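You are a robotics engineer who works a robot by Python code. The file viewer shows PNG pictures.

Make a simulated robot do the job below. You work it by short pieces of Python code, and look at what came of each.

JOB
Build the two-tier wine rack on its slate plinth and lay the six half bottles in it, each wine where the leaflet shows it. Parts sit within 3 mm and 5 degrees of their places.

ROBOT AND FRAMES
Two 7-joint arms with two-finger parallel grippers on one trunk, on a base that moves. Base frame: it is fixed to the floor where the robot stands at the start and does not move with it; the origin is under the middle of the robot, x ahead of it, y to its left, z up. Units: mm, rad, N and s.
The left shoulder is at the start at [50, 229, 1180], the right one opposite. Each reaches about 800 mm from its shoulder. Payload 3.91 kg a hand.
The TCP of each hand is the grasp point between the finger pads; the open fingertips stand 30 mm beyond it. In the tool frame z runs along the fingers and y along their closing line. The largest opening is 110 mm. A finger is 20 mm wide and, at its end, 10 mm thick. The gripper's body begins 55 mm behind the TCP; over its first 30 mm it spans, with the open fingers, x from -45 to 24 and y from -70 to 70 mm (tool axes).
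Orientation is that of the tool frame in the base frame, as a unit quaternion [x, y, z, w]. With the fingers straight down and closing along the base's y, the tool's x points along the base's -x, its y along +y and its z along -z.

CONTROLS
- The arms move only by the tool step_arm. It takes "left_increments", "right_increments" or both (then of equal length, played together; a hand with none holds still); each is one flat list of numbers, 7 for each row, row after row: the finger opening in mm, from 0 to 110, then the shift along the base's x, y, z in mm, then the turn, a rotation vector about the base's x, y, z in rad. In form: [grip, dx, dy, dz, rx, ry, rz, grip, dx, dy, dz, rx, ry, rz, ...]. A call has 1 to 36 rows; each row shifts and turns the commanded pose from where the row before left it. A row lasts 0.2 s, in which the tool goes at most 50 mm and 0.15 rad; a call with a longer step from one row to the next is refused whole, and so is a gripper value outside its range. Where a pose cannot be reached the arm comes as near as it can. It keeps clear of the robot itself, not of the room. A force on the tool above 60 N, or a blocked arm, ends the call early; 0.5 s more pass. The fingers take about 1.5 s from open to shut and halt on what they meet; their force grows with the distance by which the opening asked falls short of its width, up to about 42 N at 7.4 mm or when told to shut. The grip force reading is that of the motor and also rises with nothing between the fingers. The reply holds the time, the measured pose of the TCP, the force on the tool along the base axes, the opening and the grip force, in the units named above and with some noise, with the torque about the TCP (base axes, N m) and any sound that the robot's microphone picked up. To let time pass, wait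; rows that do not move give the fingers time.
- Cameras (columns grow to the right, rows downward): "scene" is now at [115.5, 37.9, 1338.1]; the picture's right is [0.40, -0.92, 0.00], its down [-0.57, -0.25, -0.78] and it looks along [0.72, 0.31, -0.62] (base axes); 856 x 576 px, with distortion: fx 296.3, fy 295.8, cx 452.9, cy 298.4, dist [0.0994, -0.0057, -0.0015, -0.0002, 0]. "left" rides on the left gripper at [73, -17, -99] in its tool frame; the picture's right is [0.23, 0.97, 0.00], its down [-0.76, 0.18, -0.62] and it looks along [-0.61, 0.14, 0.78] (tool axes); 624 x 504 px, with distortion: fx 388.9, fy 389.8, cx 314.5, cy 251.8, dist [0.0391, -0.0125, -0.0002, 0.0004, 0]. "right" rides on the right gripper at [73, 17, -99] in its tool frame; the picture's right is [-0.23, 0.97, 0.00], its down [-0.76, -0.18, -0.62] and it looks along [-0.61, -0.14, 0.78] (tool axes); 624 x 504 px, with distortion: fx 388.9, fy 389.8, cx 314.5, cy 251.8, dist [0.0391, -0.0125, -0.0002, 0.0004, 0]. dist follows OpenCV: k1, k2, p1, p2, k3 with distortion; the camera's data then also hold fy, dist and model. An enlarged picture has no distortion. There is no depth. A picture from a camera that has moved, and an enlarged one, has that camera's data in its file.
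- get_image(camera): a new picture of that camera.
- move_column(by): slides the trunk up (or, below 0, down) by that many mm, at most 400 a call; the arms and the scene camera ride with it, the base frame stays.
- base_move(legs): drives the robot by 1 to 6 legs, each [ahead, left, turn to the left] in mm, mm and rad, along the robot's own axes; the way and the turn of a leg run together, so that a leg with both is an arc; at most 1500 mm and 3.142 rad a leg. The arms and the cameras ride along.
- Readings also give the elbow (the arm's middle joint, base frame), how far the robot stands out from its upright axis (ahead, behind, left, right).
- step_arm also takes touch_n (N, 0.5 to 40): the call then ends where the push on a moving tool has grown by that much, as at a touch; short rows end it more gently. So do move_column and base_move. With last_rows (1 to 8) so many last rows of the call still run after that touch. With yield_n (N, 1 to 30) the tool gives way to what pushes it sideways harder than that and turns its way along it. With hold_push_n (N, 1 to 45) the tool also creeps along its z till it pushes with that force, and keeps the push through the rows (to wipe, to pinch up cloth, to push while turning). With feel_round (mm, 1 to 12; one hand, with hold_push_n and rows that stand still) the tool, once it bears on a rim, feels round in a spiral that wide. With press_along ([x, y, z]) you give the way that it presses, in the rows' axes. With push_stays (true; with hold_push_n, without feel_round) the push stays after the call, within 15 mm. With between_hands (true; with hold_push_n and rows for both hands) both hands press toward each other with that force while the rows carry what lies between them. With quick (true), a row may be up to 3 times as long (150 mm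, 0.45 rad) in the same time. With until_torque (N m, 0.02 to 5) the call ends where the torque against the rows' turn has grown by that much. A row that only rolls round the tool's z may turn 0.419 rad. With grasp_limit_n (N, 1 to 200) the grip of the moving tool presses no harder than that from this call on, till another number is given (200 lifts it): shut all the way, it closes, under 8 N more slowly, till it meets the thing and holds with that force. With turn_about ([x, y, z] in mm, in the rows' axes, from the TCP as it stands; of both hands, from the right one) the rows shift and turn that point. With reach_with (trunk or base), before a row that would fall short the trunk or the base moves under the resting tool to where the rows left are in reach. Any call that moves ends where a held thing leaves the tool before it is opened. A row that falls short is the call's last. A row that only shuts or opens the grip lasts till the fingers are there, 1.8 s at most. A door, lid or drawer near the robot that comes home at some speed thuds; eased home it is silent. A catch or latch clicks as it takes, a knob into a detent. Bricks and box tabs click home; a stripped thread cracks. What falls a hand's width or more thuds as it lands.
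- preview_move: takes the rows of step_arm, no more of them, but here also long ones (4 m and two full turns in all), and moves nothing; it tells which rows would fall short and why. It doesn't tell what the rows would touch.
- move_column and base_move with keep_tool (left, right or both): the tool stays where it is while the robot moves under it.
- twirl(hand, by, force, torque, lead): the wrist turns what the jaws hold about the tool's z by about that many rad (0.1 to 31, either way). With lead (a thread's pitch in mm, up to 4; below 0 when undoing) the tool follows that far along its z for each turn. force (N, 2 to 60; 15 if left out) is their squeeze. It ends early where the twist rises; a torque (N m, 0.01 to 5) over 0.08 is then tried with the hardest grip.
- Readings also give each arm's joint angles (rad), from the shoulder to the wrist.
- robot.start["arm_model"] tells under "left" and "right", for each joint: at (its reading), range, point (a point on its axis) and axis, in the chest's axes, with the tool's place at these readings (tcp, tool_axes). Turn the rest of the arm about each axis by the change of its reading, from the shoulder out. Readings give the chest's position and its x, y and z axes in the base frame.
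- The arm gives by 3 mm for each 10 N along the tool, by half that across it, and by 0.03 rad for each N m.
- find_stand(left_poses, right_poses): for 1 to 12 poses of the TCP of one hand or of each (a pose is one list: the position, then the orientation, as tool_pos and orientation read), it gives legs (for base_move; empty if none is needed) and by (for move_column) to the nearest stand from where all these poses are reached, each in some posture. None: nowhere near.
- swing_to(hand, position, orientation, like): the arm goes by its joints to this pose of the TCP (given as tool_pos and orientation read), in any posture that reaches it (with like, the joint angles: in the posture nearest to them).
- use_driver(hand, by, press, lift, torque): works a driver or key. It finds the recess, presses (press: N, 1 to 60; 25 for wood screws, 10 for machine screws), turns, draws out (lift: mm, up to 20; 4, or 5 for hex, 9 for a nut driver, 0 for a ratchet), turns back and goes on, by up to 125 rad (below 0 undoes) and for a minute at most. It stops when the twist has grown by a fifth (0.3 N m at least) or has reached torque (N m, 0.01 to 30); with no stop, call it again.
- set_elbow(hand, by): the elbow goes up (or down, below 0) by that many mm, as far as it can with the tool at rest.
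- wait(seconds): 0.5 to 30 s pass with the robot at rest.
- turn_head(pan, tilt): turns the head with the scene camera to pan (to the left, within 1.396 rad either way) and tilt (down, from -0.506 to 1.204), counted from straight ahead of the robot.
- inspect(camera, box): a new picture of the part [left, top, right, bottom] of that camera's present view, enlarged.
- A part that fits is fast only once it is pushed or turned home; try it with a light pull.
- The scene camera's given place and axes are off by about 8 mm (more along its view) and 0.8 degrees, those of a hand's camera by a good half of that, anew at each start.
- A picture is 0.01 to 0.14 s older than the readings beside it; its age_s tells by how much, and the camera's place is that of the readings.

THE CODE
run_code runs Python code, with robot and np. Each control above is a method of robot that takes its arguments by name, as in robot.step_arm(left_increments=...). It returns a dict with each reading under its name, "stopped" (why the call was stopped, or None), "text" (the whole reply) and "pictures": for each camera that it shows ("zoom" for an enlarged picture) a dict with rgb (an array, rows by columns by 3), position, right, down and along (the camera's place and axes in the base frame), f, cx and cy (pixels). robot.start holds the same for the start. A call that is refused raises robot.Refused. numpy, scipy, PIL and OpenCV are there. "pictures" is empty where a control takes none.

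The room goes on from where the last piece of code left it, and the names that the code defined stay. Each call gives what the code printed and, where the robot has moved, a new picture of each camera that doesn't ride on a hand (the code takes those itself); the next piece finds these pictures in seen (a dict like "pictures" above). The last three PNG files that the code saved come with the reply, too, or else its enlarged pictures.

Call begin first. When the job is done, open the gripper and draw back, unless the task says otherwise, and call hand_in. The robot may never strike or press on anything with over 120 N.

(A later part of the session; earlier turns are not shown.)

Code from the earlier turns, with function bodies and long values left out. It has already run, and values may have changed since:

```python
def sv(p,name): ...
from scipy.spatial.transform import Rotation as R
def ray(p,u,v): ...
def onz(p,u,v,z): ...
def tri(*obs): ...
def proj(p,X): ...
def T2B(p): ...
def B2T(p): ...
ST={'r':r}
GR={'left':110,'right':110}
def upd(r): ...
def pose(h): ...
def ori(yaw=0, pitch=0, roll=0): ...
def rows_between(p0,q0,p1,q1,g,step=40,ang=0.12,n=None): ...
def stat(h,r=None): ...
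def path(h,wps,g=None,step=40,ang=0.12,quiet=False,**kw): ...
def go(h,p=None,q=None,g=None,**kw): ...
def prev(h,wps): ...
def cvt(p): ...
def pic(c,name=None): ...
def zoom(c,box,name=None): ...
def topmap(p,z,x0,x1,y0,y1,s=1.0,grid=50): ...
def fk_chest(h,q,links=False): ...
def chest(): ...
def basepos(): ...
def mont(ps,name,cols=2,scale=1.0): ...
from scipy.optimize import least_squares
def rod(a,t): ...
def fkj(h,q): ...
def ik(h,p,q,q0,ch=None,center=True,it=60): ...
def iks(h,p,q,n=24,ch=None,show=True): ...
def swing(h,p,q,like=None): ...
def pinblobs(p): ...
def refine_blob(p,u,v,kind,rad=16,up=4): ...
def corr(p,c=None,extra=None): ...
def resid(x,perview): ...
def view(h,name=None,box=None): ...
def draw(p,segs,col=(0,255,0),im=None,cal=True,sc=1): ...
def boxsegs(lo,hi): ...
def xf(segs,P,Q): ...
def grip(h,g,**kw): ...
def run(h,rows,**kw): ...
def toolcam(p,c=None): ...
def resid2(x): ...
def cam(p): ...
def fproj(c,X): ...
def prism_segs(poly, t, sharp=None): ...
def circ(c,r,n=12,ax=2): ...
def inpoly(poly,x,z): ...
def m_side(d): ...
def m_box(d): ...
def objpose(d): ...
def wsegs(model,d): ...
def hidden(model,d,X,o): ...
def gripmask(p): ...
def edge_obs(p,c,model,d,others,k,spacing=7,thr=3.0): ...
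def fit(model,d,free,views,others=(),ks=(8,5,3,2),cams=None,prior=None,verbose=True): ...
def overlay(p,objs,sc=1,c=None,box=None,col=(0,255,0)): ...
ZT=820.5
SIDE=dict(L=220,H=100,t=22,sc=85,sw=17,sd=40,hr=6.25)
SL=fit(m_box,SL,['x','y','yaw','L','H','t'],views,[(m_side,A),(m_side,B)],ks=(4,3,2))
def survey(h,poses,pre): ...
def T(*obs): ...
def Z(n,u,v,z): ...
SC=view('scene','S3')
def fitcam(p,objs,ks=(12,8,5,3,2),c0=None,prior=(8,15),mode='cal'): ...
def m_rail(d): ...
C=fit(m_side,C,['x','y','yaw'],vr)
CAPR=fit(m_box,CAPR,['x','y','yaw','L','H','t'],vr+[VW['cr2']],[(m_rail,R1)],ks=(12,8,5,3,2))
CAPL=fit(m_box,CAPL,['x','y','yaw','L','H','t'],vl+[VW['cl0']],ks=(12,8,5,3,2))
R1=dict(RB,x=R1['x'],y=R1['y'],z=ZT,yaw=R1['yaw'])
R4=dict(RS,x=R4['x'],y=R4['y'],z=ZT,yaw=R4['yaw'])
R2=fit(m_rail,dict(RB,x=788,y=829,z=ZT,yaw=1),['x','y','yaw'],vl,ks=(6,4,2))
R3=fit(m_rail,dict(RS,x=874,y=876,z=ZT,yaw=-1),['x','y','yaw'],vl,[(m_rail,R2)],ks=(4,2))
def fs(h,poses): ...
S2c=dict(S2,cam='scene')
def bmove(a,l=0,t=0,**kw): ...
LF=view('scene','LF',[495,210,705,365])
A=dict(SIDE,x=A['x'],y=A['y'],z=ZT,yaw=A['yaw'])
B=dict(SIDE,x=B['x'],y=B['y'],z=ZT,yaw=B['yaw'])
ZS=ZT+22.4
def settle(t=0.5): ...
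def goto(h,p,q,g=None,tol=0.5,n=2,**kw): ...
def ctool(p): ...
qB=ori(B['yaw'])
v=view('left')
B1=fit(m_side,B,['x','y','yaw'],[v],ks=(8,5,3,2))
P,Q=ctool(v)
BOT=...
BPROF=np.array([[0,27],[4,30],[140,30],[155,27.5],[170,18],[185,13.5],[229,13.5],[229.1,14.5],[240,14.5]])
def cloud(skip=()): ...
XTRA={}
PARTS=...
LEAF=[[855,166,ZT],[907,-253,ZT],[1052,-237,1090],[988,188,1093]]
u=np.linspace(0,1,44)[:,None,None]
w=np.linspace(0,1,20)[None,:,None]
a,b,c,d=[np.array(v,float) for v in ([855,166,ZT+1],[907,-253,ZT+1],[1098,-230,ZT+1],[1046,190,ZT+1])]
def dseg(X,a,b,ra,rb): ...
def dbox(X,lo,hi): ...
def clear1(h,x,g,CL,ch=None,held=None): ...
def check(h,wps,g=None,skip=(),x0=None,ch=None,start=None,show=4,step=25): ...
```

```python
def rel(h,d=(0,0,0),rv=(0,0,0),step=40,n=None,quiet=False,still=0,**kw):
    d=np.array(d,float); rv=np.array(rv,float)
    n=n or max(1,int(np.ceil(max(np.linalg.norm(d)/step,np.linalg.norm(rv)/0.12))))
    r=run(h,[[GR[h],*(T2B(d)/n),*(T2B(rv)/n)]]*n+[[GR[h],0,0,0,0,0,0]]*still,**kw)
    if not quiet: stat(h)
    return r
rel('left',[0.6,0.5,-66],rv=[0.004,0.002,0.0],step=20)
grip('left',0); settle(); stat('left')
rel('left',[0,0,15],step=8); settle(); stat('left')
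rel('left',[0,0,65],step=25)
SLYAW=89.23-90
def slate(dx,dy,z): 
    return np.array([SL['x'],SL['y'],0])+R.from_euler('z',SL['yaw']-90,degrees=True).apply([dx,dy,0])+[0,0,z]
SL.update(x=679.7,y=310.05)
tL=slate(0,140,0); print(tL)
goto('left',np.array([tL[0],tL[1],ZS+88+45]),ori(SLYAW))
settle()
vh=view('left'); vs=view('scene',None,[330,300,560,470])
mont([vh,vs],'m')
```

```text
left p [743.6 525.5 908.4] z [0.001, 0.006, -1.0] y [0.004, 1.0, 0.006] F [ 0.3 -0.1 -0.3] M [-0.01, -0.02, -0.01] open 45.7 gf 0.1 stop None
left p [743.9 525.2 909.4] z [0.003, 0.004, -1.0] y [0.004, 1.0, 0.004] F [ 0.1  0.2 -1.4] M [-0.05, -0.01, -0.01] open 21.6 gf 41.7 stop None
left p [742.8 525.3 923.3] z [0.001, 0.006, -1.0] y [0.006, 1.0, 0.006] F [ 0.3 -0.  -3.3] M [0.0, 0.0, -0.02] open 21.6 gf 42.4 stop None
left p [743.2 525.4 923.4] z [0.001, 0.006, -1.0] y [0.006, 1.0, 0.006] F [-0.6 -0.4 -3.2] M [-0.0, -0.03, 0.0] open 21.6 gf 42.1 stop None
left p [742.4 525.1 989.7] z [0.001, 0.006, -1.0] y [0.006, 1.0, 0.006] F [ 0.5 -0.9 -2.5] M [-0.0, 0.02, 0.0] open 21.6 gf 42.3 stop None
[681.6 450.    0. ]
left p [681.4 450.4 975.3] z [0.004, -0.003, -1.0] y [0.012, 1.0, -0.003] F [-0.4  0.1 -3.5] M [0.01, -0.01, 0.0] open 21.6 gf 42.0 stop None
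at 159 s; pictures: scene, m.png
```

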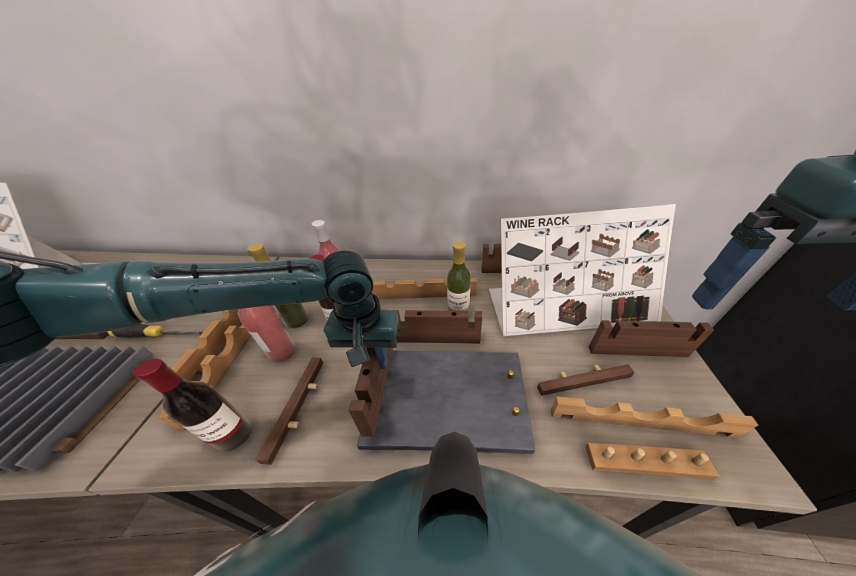

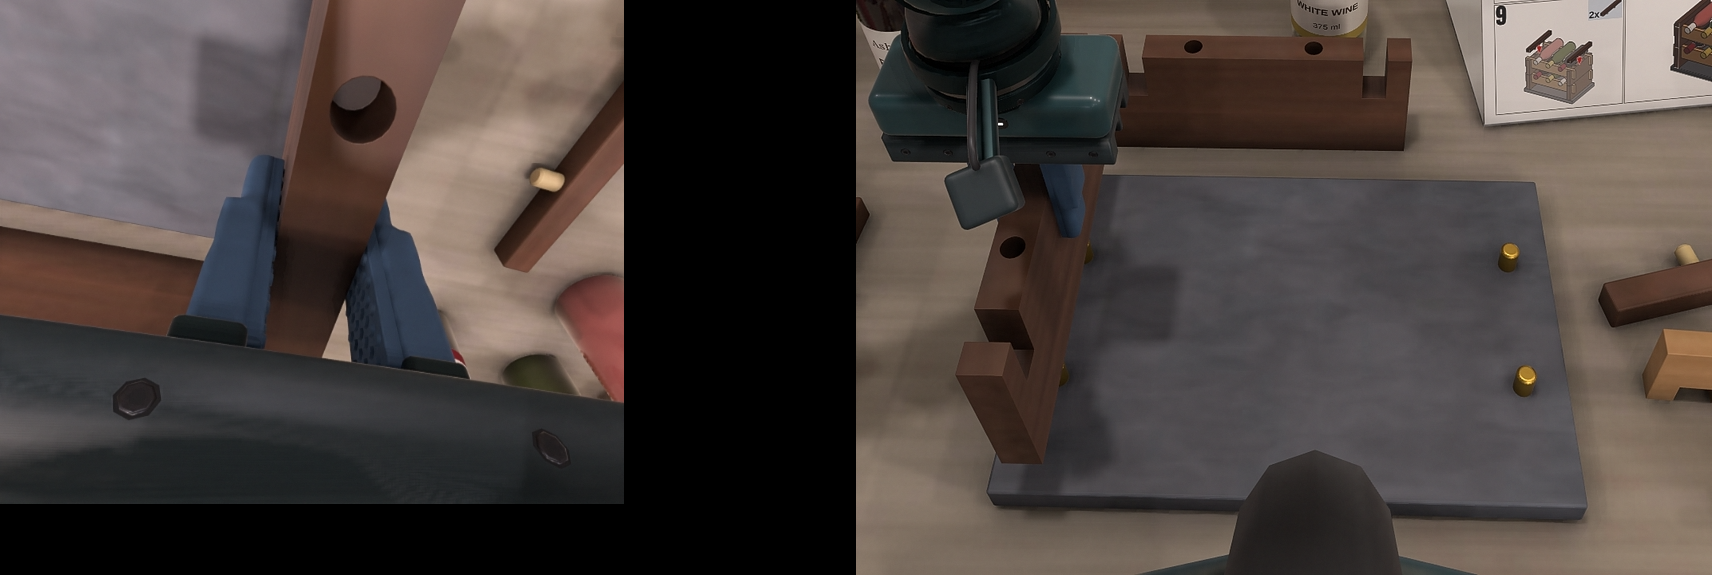

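```python
qo=ori(80,10)
check('right',[([620,100,1150],ori(40)),([665,215,1030],qo)],skip=['B'])
path('right',[([620,100,1150],ori(40)),([665,215,1030],qo)]); 
rel('left',[0,0,-15]); settle()
def m_slate(d):
    S,poly,t=m_box(d); return S,poly,t
def locate(model,d,views,statics,free=('x','y','z','yaw','pit','rol'),ks=(8,5,3,2),prior=None,name='m',show=True):
    d=dict(d); d.setdefault('pit',0); d.setdefault('rol',0)
    for p in views:
        if p.get('noref'): continue
        p['extra']=fitcam2(p,statics,[(model,d)])
    d=fit(model,d,list(free),views,statics,ks=ks,prior=prior or {'pit':0.5,'rol':0.5,'z':2})
    if show: mont([overlay(p,statics+[(model,d)]) for p in views],name)
    return d
def fitcam2(p,objs,occ=(),ks=(7,4,2),prior=(1.5,3)):
    x=np.zeros(6); pos=p['position']
    if p['cam']=='scene': prior=(3,5); ks=(12,)+tuple(ks)
    for k in ks:
        c=corr(p,None,x); E=[(edge_obs(p,c,m,d,[o for o in objs if o[1] is not d]+list(occ),k),wsegs(m,d)) for m,d in objs]
        def f(x):
            c=corr(p,None,x); out=[]
            for e,S in E:
                if e is None or len(e[0])==0: continue
                idx,ts,pos,nr,w=e; X=S[idx,0]+(S[idx,1]-S[idx,0])*ts[:,None]
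                out.append(((fproj(c,X)-pos)*nr).sum(1)*w)
            return np.concatenate(out+[x[:3]/prior[0],x[3:]/prior[1]])
        s=least_squares(f,x,loss='cauchy',f_scale=max(0.6,k/4)); x=s.x
    print(' cam',p['cam'],x,'med %.2f'%np.median(np.abs(f(x))),len(f(x))); return x
vo=view('right'); vs=view('scene',None,[330,300,560,470])
P,Q=pose('left')
Bh=locate(m_side,dict(SIDE,x=P[0],y=P[1],z=P[2]-88,yaw=SLYAW),[vo,vs],[(m_box,SL),(m_side,A)])
print(tL)
```

```text
-> [ 620.  100. 1150.] err 0.0 margin 0.09 j [1.61, 0.92, -1.41, 2.11, 1.69, -1.72, 0.5] elb [ 495. -169. 1292.] [('R1', 'fing', 241), ('C', 'fing', 259), ('slate', 'fing', 277), ('capR', 'fing', 280)]
-> [ 665.  215. 1030.] err 0.0 margin 0.34 j [1.37, 0.62, -1.53, 1.89, 1.41, -1.38, -0.13] elb [ 551.  -98. 1227.] [('A', 'fing', 128), ('slate', 'fing', 158), ('R1', 'fing', 171), ('table', 'any', 178)]
right p [ 663.9  213.9 1032.7] z [0.029, 0.169, -0.985] y [-0.985, 0.173, 0.001] F [-0.3 -0.2 -0.3] M [0.02, 0.0, 0.01] open 109.9 gf 0.1 stop None
left p [680.8 449.2 962.6] z [0.004, -0.003, -1.0] y [0.012, 1.0, -0.003] F [-0.1 -0.1 -2.8] M [0.02, -0.03, -0.02] open 21.6 gf 42.4 stop None
 cam right [ 2.6 -0.   0.3 -3.8  7.1  1.8] med 0.14 234
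 cam scene [-0.1  0.6 -0.3 -0.6 -0.  -0.7] med 0.18 449
x=679.43(0.37) y=447.82(0.20) z=875.01(0.35) yaw=-0.58(0.12) pit=-0.10(0.15) rol=-0.15(0.11) | n 213 med 0.17
[681.6 450.    0. ]
at 163 s; pictures: scene, m.png
```

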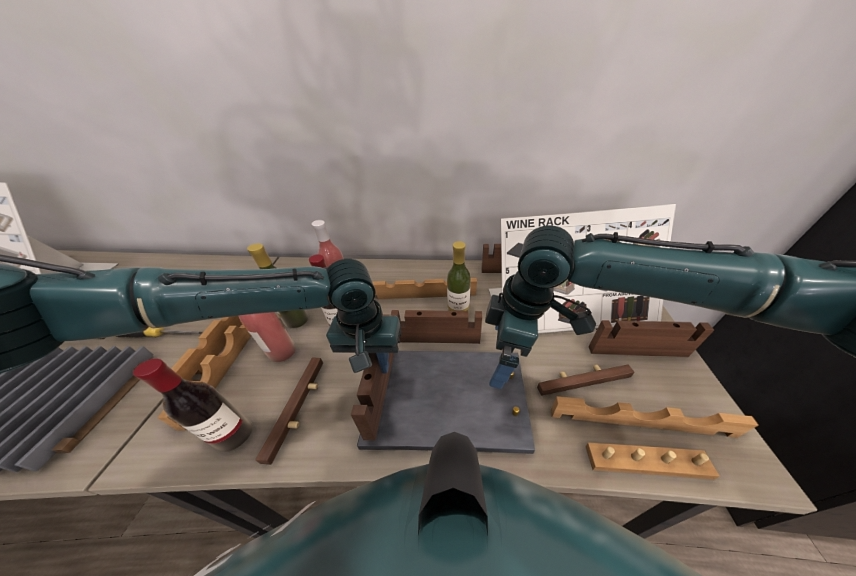

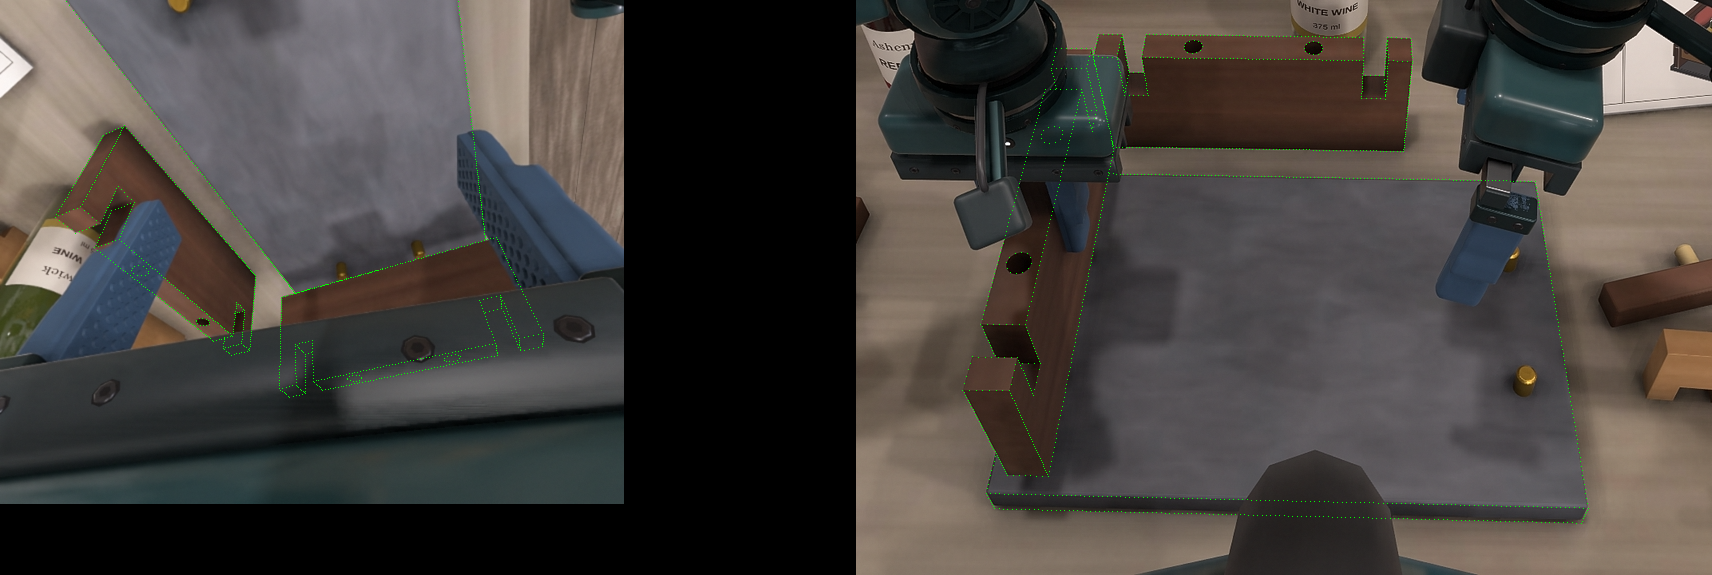

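```python
def correct(h,d,tp,tyaw,dz=0,lev=True):
    # move so that the held part's origin goes to tp (x,y), turn about that origin
    P,Q=pose(h); O,Qo=objpose(d)
    Qt=R.from_euler('z',tyaw,degrees=True)
    dR=Qt*Qo.inv() if lev else R.from_euler('z',tyaw-d['yaw'],degrees=True)
    Ot=np.array([tp[0],tp[1],O[2]+dz]); Pn=Ot+dR.apply(P-O)
    print('  corr',Pn-P,np.degrees(dR.as_rotvec()).round(2).tolist())
    rel(h,Pn-P,dR.as_rotvec(),step=5,still=2)
    return dict(d,x=Ot[0],y=Ot[1],z=Ot[2],yaw=tyaw,pit=0,rol=0)
Bh=correct('left',Bh,tL,SLYAW,-7)
vo=view('right'); vs=view('scene',None,[330,300,560,470])
Bh=locate(m_side,Bh,[vo,vs],[(m_box,SL),(m_side,A)],ks=(4,3,2))
```

```text
corr [ 2.3  2.  -7. ] [0.15, 0.09, -0.19]
left p [683.8 451.2 955.1] z [0.003, 0.005, -1.0] y [0.018, 1.0, 0.006] F [-0.2 -0.8 -1.9] M [0.03, 0.03, 0.0] open 21.6 gf 41.6 stop None
 cam right [ 2.   0.1  0.2 -4.7  5.   1.5] med 0.18 204
 cam scene [-0.   0.6 -0.3 -0.7  0.  -0.7] med 0.18 448
x=682.49(0.36) y=449.50(0.17) z=867.06(0.37) yaw=-1.08(0.11) pit=-0.09(0.15) rol=0.29(0.10) | n 202 med 0.15
at 164 s; pictures: scene, m.png
```

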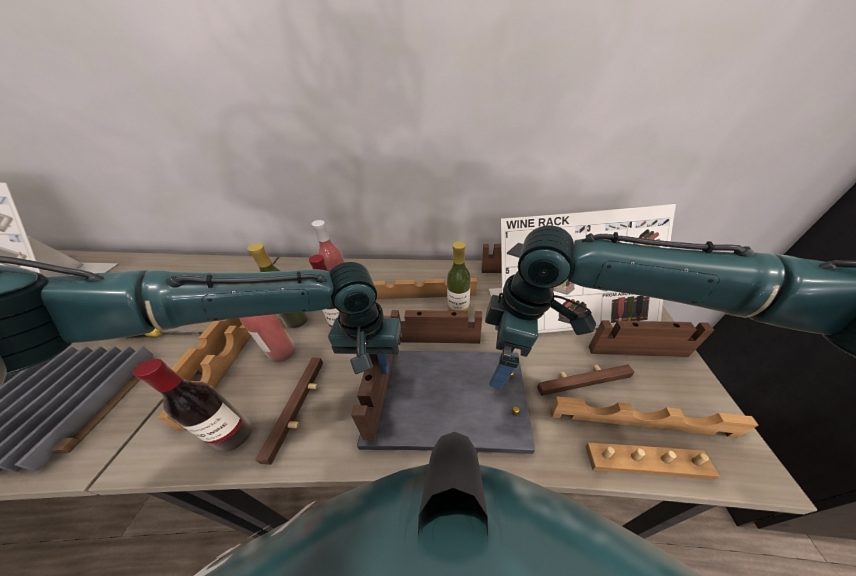

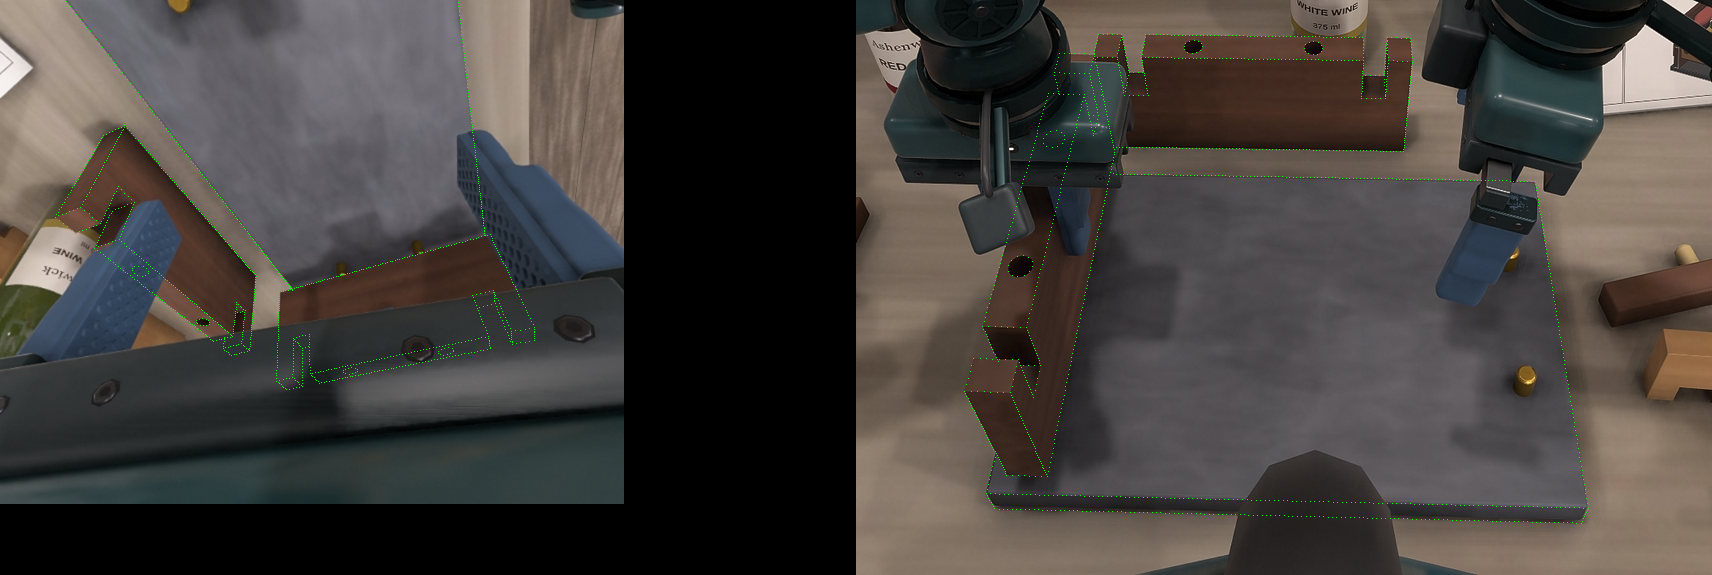

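```python
z0=pose('left')[0][2]
rel('left',[-0.5,0.2,-4],step=2,touch_n=8)
r=rel('left',[0,0,-23],step=2,touch_n=10)
print('went',z0-pose('left')[0][2],'need',Bh['z']-ZS)
```

```text
left p [682.5 451.4 950.6] z [0.003, 0.004, -1.0] y [0.016, 1.0, 0.004] F [-0.2  0.3 -3.3] M [0.0, -0.02, -0.04] open 21.6 gf 42.2 stop None
left p [682.4 450.6 931.6] z [0.003, 0.005, -1.0] y [0.016, 1.0, 0.006] F [-2.7  2.9  6.3] M [0.15, -0.25, 0.06] open 21.6 gf 42.1 stop None
went 23.5 need 24.163088159115432
at 167 s; pictures: scene
```

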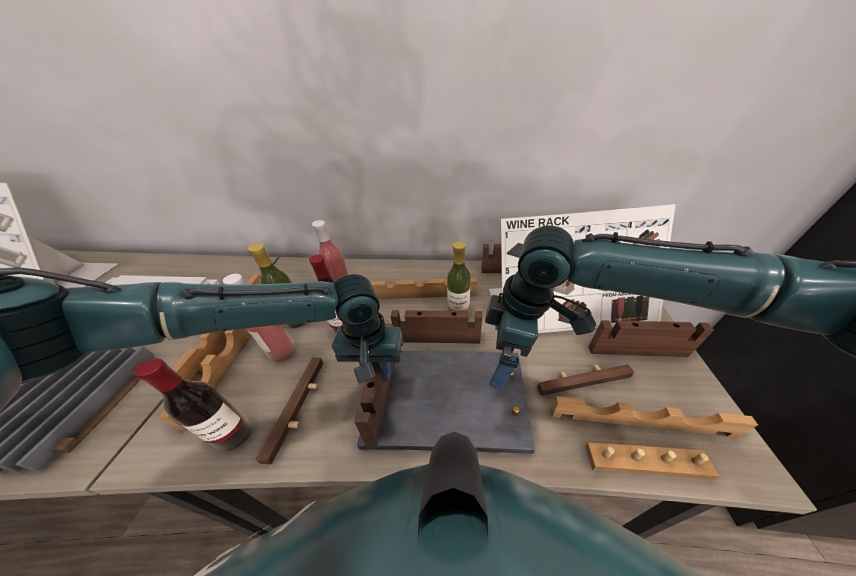

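```python
r=rel('left',[0,0,-4],step=1,touch_n=12)
print('went',z0-pose('left')[0][2])
rel('left',[0,0,3],step=2)
grip('left',46); rel('left',[0,0,90],step=20); rel('left',[-30,0,90]); settle()
vo=view('right'); vs=view('scene',None,[330,300,560,470]); vh=view('left')
Bs=locate(m_side,dict(SIDE,x=tL[0],y=tL[1],z=ZS,yaw=SLYAW),[vo,vs,vh],[(m_box,SL),(m_side,A)],ks=(4,3,2))
PARTS['B']=(m_side,Bs)
```

```text
left p [682.4 450.8 931.5] z [0.003, 0.004, -1.0] y [0.016, 1.0, 0.004] F [-2.4  2.8 15.2] M [0.08, 0.2, 0.05] open 21.6 gf 42.0 stop None
went 23.600000000000023
left p [682.4 451.1 931.5] z [0.002, 0.002, -1.0] y [0.016, 1.0, 0.002] F [-1.9  1.1  9.2] M [0.01, 0.09, 0.07] open 21.6 gf 42.2 stop None
left p [ 683.2  452.  1016.7] z [0.005, 0.003, -1.0] y [0.016, 1.0, 0.003] F [0.1 0.4 0.3] M [0.01, -0.0, 0.02] open 46.2 gf 0.0 stop None
left p [ 653.2  451.4 1107.5] z [0.005, 0.003, -1.0] y [0.016, 1.0, 0.003] F [-1.1  0.7 -0.1] M [0.03, -0.02, 0.04] open 46.2 gf 0.1 stop None
 cam right [ 1.6 -0.   0.2 -4.7  3.9  1.8] med 0.17 200
 cam scene [ 0.2  0.1  0.2 -0.   0.7 -0.3] med 0.18 468
 cam left [ 0.1  0.3  1.2 -0.4  2.3  2. ] med 0.18 194
x=681.60(0.25) y=450.05(0.13) z=844.17(0.25) yaw=-0.88(0.06) pit=0.07(0.11) rol=0.02(0.08) | n 461 med 0.25
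at 174 s; pictures: scene, m.png
```

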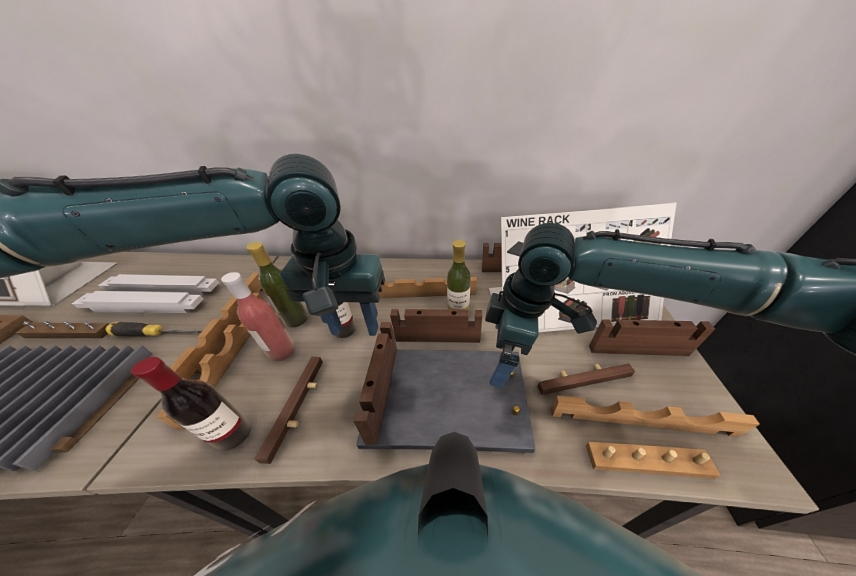

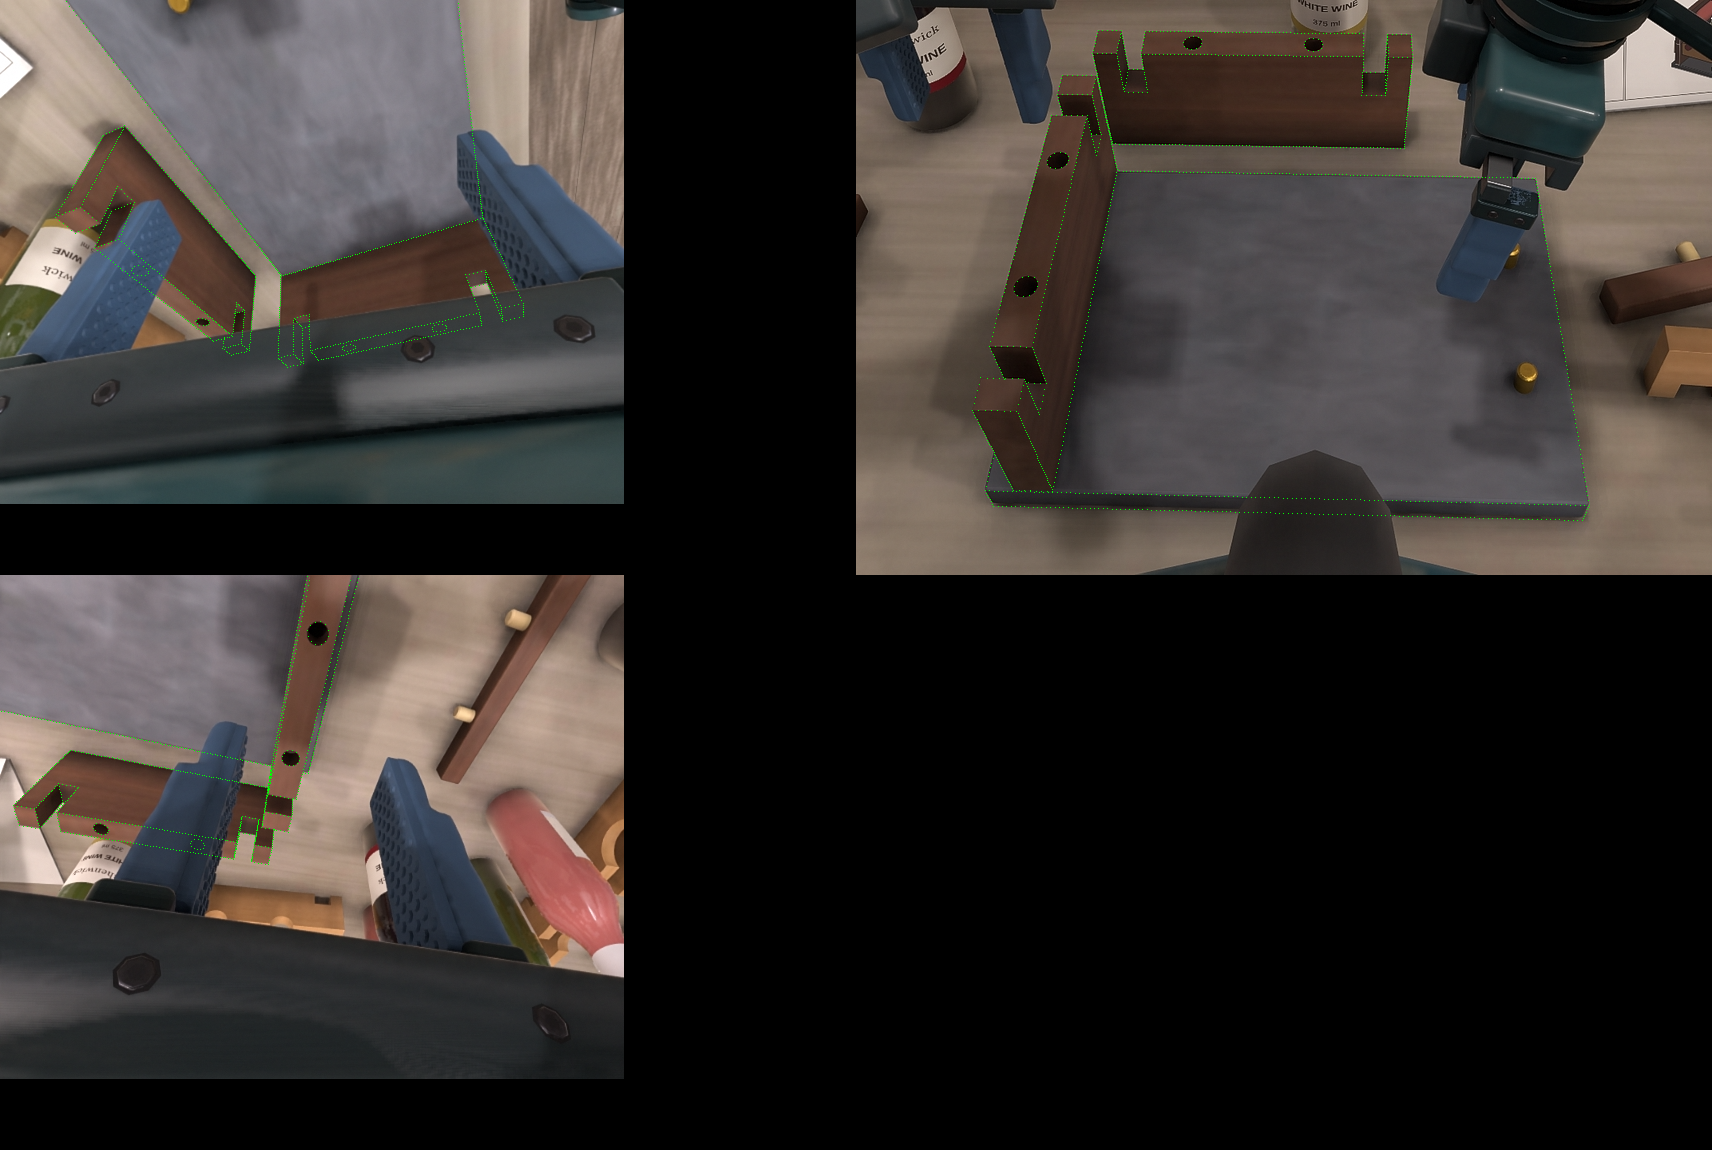

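```python
ZS=844.0
Bs.update(z=ZS,pit=0,rol=0)
go('left',[560,520,1220],ori(0),g=110)
go('right',[665,200,1100],ori(89.4),g=44)
bmove(40,90)
qA=ori(A['yaw'])
check('right',[([780,345,1100],qA),([A['x'],A['y']+6,1000],qA),([A['x'],A['y']+6,908],qA),([A['x'],A['y']+6,930],qA),([A['x']-20,A['y']+6,1060],qA)],skip=['A'])
```

```text
left p [ 556.6  519.6 1220.5] z [0.006, -0.001, -1.0] y [-0.0, 1.0, -0.001] F [ 0.5 -0.6 -0.5] M [-0.01, -0.03, 0.01] open 109.8 gf 0.0 stop None
right p [ 665.7  200.5 1098.2] z [-0.006, 0.001, -1.0] y [-1.0, 0.006, 0.006] F [-0.4 -0.  -0.1] M [-0.02, 0.02, 0.0] open 53.4 gf 0.2 stop None
base [ 282.6  382.1 1282.8] [284.6 382.1  -0.1] dt 1.6 None [] [479.0, 295.0, 555.0, 435.0]
-> [ 780.  345. 1100.] err 0.0 margin 0.38 j [1.54, 0.29, -1.5, 1.43, 1.53, -1.63, -0.43] elb [ 634.   82. 1274.] [('white2', 'fing', 109), ('B', 'fing', 150), ('leaflet', 'body', 198), ('red2', 'body', 209)]
-> [ 842.8  346.2 1000. ] err 0.0 margin 0.42 j [1.39, 0.13, -1.58, 1.0, 1.44, -1.45, -0.68] elb [ 637.  130. 1228.] [('white2', 'body', 22), ('B', 'fing', 86), ('slate', 'fing', 128), ('leaflet', 'body', 143)]
-> [842.8 346.2 908. ] err 0.0 margin 0.45 j [1.25, 0.05, -1.63, 0.81, 1.38, -1.3, -0.77] elb [ 626.  156. 1183.] [('white2', 'body', 9), ('slate', 'fing', 40), ('B', 'body', 49), ('table', 'any', 57)]
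-> [842.8 346.2 930. ] err 0.0 margin 0.48 j [1.28, 0.08, -1.62, 0.87, 1.39, -1.33, -0.74] elb [ 629.  147. 1194.] [('white2', 'body', 14), ('slate', 'fing', 60), ('B', 'body', 61), ('table', 'any', 79)]
-> [ 822.8  346.2 1060. ] err 0.0 margin 0.45 j [1.48, 0.2, -1.54, 1.18, 1.48, -1.55, -0.58] elb [ 638.  109. 1256.] [('white2', 'body', 24), ('B', 'body', 77), ('slate', 'fing', 80), ('table', 'any', 101)]
at 178 s; pictures: scene
```

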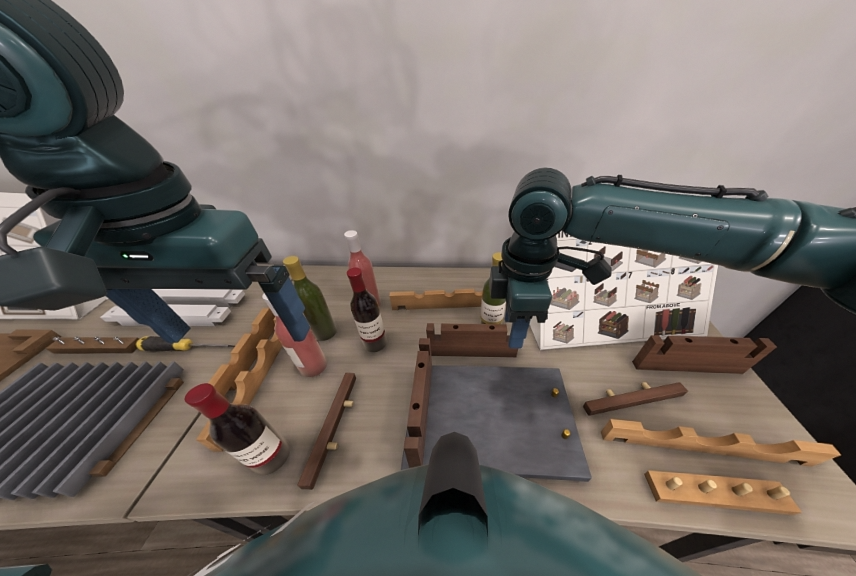

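```python
S5=view('scene','S5')
path('right',[([780,358,1110],qA),([A['x'],A['y']+18,1000],qA)]); settle()
v=view('right'); vs=view('scene',None,[400,230,600,400])
A1=fit(m_side,A,['x','y','yaw'],[v],ks=(8,5,3,2))
P,Q=ctool(v); print('ctool',P,'rel',np.array([A1['x'],A1['y'],920.5])-P, (Q*qA.inv()).as_rotvec()*1000)
print(Z(S5,498,256,1060.5))
mont([overlay(v,[(m_side,A1),(m_box,SL)]),vs],'m')
```

```text
right p [845.7 359.5 999.9] z [-0.003, 0.001, -1.0] y [-1.0, 0.006, 0.003] F [-1.  -0.6 -0.3] M [-0.02, 0.01, -0.02] open 43.3 gf 0.0 stop None
x=842.63(0.08) y=339.78(0.18) yaw=89.37(0.09) | n 166 med 0.22
ctool [844.9 358.5 999. ] rel [ -2.3 -18.7 -78.5] [ 1.7 -0.7 -0.6]
[ 929.   289.1 1060.5]
at 180 s; pictures: scene, m.png
```

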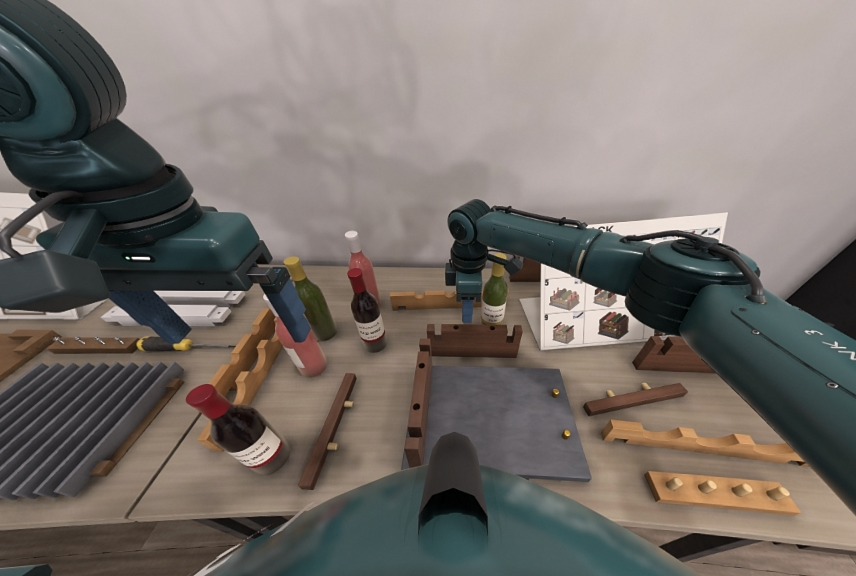

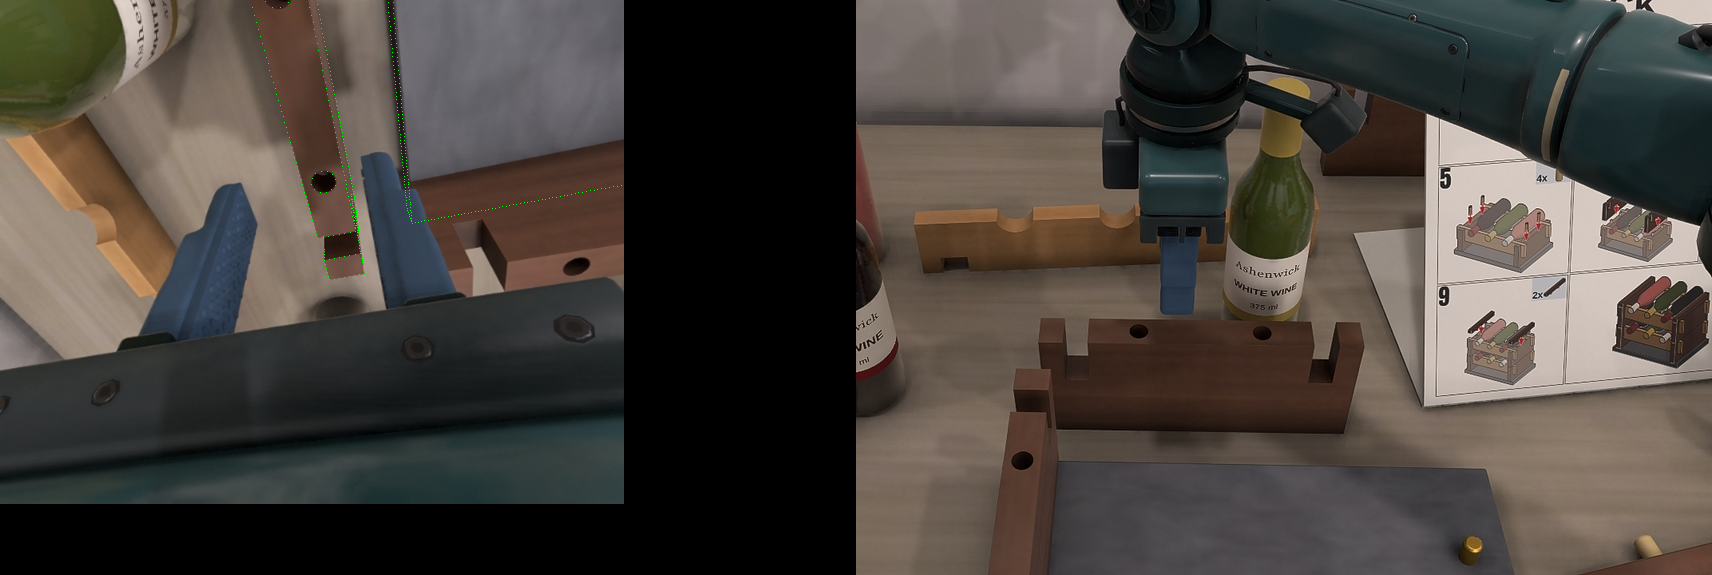

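```python
r=rel('right',[-2.4,0,-60],step=20)
r=rel('right',[0,0,-31],step=10,touch_n=6)
grip('right',0); settle(); stat('right')
HOLD={}
def sethold(h,d):
    P,Q=pose(h); O,Qo=objpose(d); HOLD[h]=(Q.inv().apply(O-P),Q.inv()*Qo)
def held(h,d):
    P,Q=pose(h); o,q=HOLD[h]; O=P+Q.apply(o); yaw,pit,rol=(Q*q).as_euler('ZYX',degrees=True)
    return dict(d,x=O[0],y=O[1],z=O[2],yaw=yaw,pit=pit,rol=rol)
def tcpfor(h,O,Qo):
    o,q=HOLD[h]; Q=Qo*q.inv(); return np.array(O,float)-Q.apply(o),Q
def RZ(a): return R.from_euler('z',a,degrees=True)
sethold('right',A); print(HOLD['right'][0])
rel('right',[0,0,15],step=8); settle(); stat('right')
path('right',[([838,358,1000],None),([825,358,1065],None),([700,230,1065],None)])
tR=slate(0,-140,0); print(tR)
bmove(-45,-90)
p1,q1=tcpfor('right',[tR[0],tR[1],ZS+120],RZ(SLYAW))
go('right',p1,q1)
p1,q1=tcpfor('right',[tR[0],tR[1],ZS+30],RZ(SLYAW))
goto('right',p1,q1)
qo=ori(-80,12)
check('left',[([620,460,1150],ori(-40)),([665,400,1040],qo)])
```

```text
right p [840.4 358.  939.6] z [-0.003, 0.001, -1.0] y [-1.0, 0.006, 0.003] F [ 0.8  0.1 -0.9] M [0.03, -0.02, 0.0] open 43.3 gf 0.1 stop None
right p [840.7 359.1 909.2] z [0.0, -0.0, -1.0] y [-1.0, 0.006, 0.0] F [ 0.1 -0.3 -0.3] M [0.01, -0.0, 0.0] open 43.3 gf 0.2 stop None
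right p [841.8 358.4 909.7] z [0.0, -0.0, -1.0] y [-1.0, 0.006, 0.0] F [-0.2 -1.3  0.7] M [-0.04, -0.0, 0.0] open 21.7 gf 41.6 stop None
[18.2 -1.1 89.2]
right p [841.9 358.7 924. ] z [-0.001, 0.002, -1.0] y [-1.0, 0.006, 0.001] F [ 0.3 -0.8 -3. ] M [0.05, 0.01, 0.02] open 21.7 gf 41.8 stop None
right p [842.4 358.5 924. ] z [-0.001, 0.002, -1.0] y [-1.0, 0.006, 0.001] F [ 0.   0.1 -2.7] M [0.03, -0.06, 0.04] open 21.7 gf 42.1 stop None
right p [ 697.7  230.3 1064.8] z [-0.001, 0.002, -1.0] y [-1.0, 0.006, 0.001] F [-0.1  0.  -2.7] M [0.04, 0.01, 0.01] open 21.7 gf 42.2 stop None
[677.8 170.1   0. ]
base [ 235.9  292.3 1284.9] [237.4 295.3  -0.2] dt 1.8 None [] [472.0, 295.0, 555.0, 486.0]
right p [ 694.6  171.2 1053. ] z [0.004, -0.003, -1.0] y [0.008, 1.0, -0.003] F [ 0.4 -1.  -3.2] M [0.03, -0.04, 0.05] open 21.7 gf 41.6 stop None
right p [695.3 171.3 963.5] z [-0.002, -0.002, -1.0] y [0.008, 1.0, -0.002] F [ 0.4 -0.3 -2.9] M [0.01, -0.05, -0.01] open 21.7 gf 42.1 stop None
-> [ 620.  460. 1150.] err 0.0 margin 0.21 j [1.65, 0.83, -1.46, 2.08, 1.7, -1.69, 0.56] elb [ 509.  737. 1302.] [('B', 'fing', 176), ('red1', 'fing', 182), ('red2', 'fing', 217), ('rose1', 'fing', 243)]
-> [ 665.  400. 1040.] err 0.0 margin 0.37 j [1.4, 0.72, -1.54, 1.91, 1.46, -1.33, -0.21] elb [ 529.  710. 1240.] [('B', 'fing', 68), ('red1', 'upper', 125), ('A', 'fing', 135), ('slate', 'fing', 168)]
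at 197 s; pictures: scene
```

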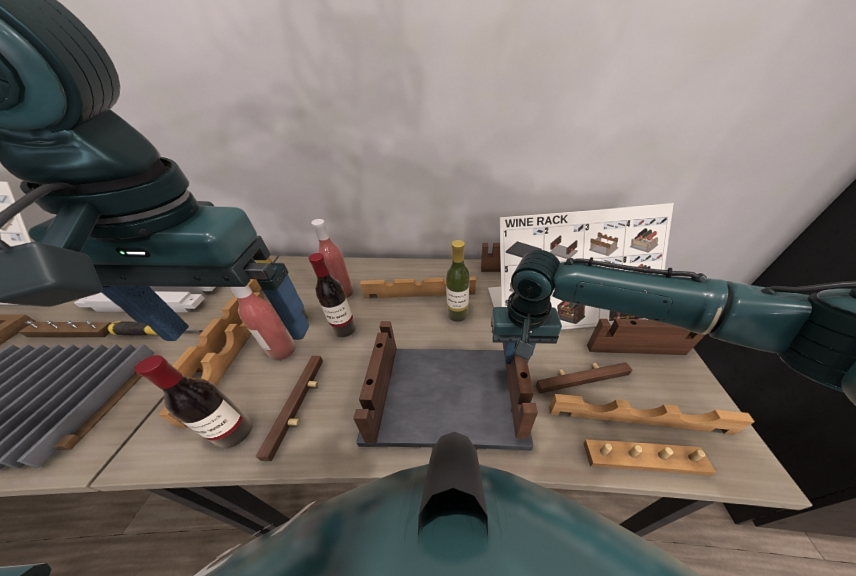

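```python
del PARTS['A']
qo=ori(-80,20)
path('left',[([620,460,1150],ori(-40)),([665,390,1040],qo)]); settle()
vo=view('left'); vs=view('scene',None,[340,300,570,470])
ST8=[(m_box,SL),(m_side,Bs)]
Ah=locate(m_side,held('right',SIDE),[vo,vs],ST8)
print(tR, held('right',{}))
```

```text
left p [ 663.4  391.5 1038.9] z [0.061, -0.331, -0.942] y [0.985, 0.17, 0.004] F [0.7 0.7 0.7] M [0.02, 0.0, 0.0] open 109.8 gf 0.1 stop None
 cam left [ -8.2  -6.4   4.9  29.2 -18.5  16.8] med 0.22 131
 cam scene [-1.5  0.2 -0.8 -0.1 -2.3 -0.6] med 0.20 364
x=679.78(0.25) y=168.39(0.13) z=873.66(0.24) yaw=-0.46(0.08) pit=-0.04(0.12) rol=-0.02(0.08) | n 303 med 0.28
[677.8 170.1   0. ] {'x': np.float64(676.5609667211897), 'y': np.float64(170.1870864466885), 'z': np.float64(876.4090556753621), 'yaw': np.float64(-0.8203225271274753), 'pit': np.float64(0.02036435292897841), 'rol': np.float64(-0.11280169705189065)}
at 200 s; pictures: scene, m.png
```

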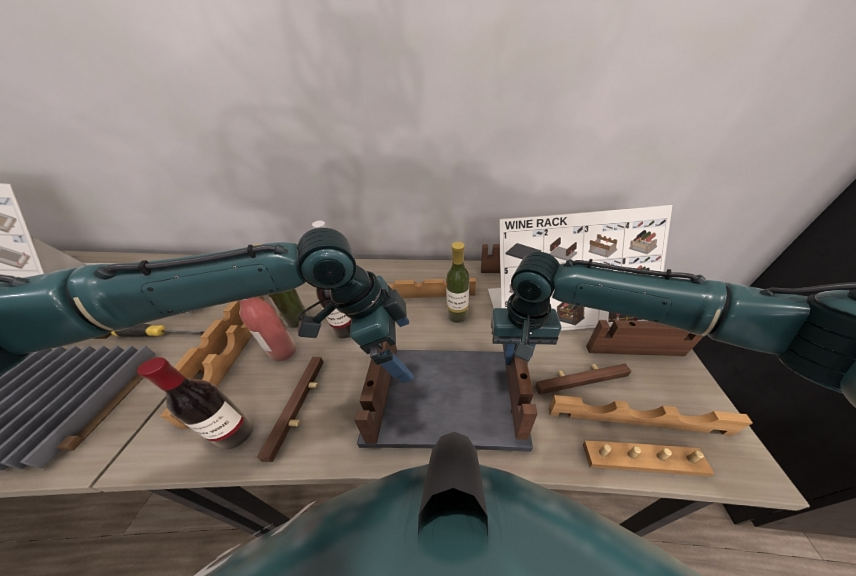

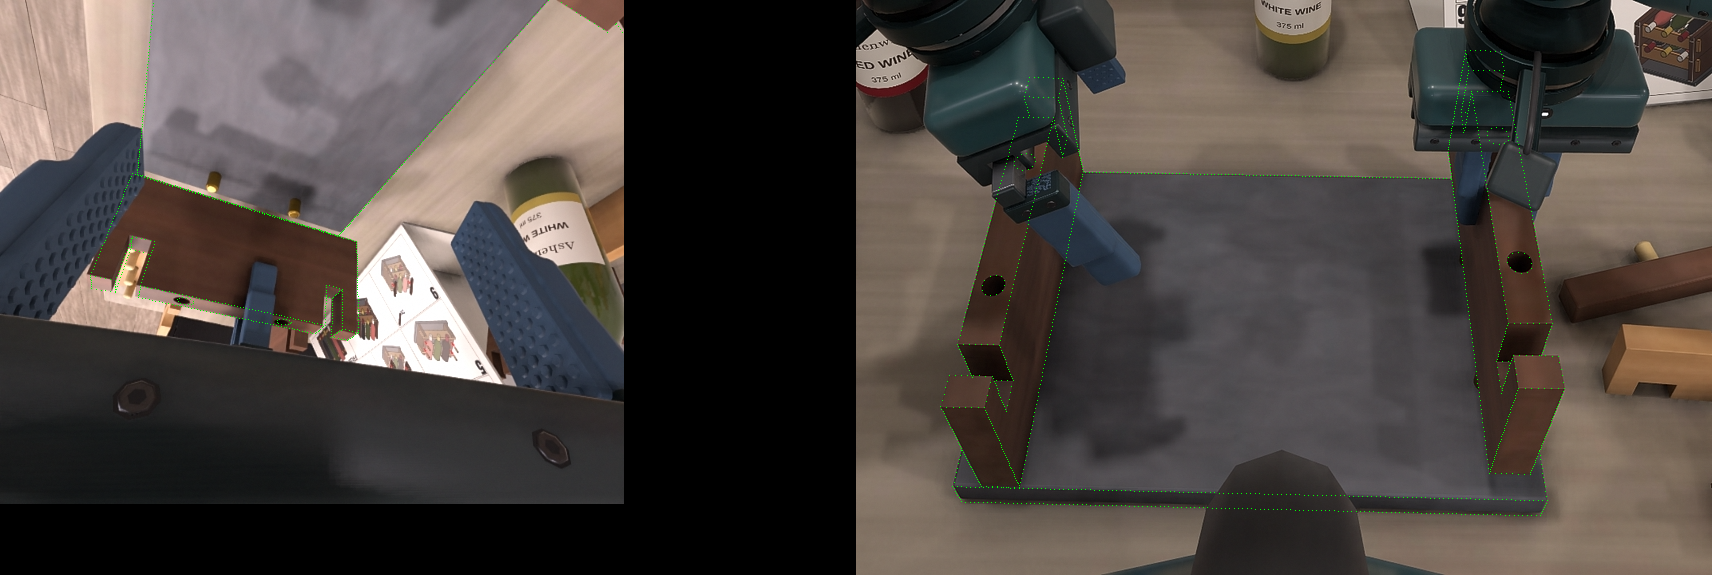

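```python
def joint(movs,views,statics,ks=(8,5,3,2),name='m',show=True,cprior={'left':(1.2,3),'right':(1.2,3),'scene':(2.5,4)},verbose=True):
    # movs: list of (model,d,{param:prior sd})
    ds=[dict(d) for m,d,fr in movs]
    for d in ds: d.setdefault('pit',0); d.setdefault('rol',0)
    d0=[dict(d) for d in ds]
    pl=[(i,n,sd) for i,(m,d,fr) in enumerate(movs) for n,sd in fr.items()]
    nv=len(views); x=np.zeros(6*nv+len(pl))
    psd=np.concatenate([[cprior[p['cam']][0]]*3+[cprior[p['cam']][1]]*3 for p in views]+[[s_ for _,_,s_ in pl]])
    def objs_of(x):
        dd=[dict(d) for d in d0]
        for j,(i,n,_) in enumerate(pl): dd[i][n]=float(d0[i][n]+x[6*nv+j])
        return [(movs[i][0],dd[i]) for i in range(len(movs))]
    SS=[wsegs(m,d) for m,d in statics]
    for k in ks:
        ob=objs_of(x)+list(statics)
        E=[]
        for vi,p in enumerate(views):
            c=corr(p,None,x[6*vi:6*vi+6])
            E.append([edge_obs(p,c,m,d,[o for o in ob if o[1] is not d],k) for m,d in ob])
        def f(x):
            S=[wsegs(m,d) for m,d in objs_of(x)]+SS; out=[]
            for vi,p in enumerate(views):
                c=corr(p,None,x[6*vi:6*vi+6])
                for e,S_ in zip(E[vi],S):
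                    if e is None or len(e[0])==0: continue
                    idx,ts,pos,nr,w=e; X=S_[idx,0]+(S_[idx,1]-S_[idx,0])*ts[:,None]
                    out.append(((fproj(c,X)-pos)*nr).sum(1)*w)
            return np.concatenate(out)
        for it in range(4):
            r0=f(x)
            if it in(0,2): J=np.stack([(f(x+np.eye(len(x))[j]*0.01)-r0)/0.01 for j in range(len(x))],1)
            fs_=max(0.5,k/3); w=1/(1+(r0/fs_)**2)/(max(1.0,fs_)**2)
            Hs=J.T@(J*w[:,None])+np.diag(1/psd**2)
            x=x-np.linalg.solve(Hs,J.T@(w*r0)+x/psd**2)
    sd=np.sqrt(np.diag(np.linalg.inv(Hs))); ob=objs_of(x)
    for vi,p in enumerate(views):
        p['extra']=x[6*vi:6*vi+6].copy()
    if verbose:
        print(' cams',[np.round(p['extra'],1).tolist() for p in views],'med %.2f n %d'%(np.median(np.abs(f(x))),len(r0)))
        for i in range(len(movs)): print('  ',' '.join('%s=%.2f(%.2f)'%(n,ob[i][1][n],sd[6*nv+j]) for j,(ii,n,_) in enumerate(pl) if ii==i))
    if show: mont([overlay(p,list(statics)+ob) for p in views],name)
    return [d for m,d in ob]
F6=dict(x=4,y=4,z=3,yaw=1,pit=0.7,rol=0.7)
Ah,=joint([(m_side,held('right',SIDE),F6)],[vo,vs],ST8,ks=(12,8,5,3,2))
```

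```text
cams [[-0.4, -1.3, 1.0, 2.4, -2.7, 1.7], [-1.3, 0.2, -0.3, -0.3, -1.7, -0.5]] med 0.16 n 797
   x=677.99(0.19) y=168.92(0.18) z=877.69(0.22) yaw=-0.45(0.08) pit=-0.06(0.09) rol=-0.22(0.09)
at 200 s; pictures: m.png
```

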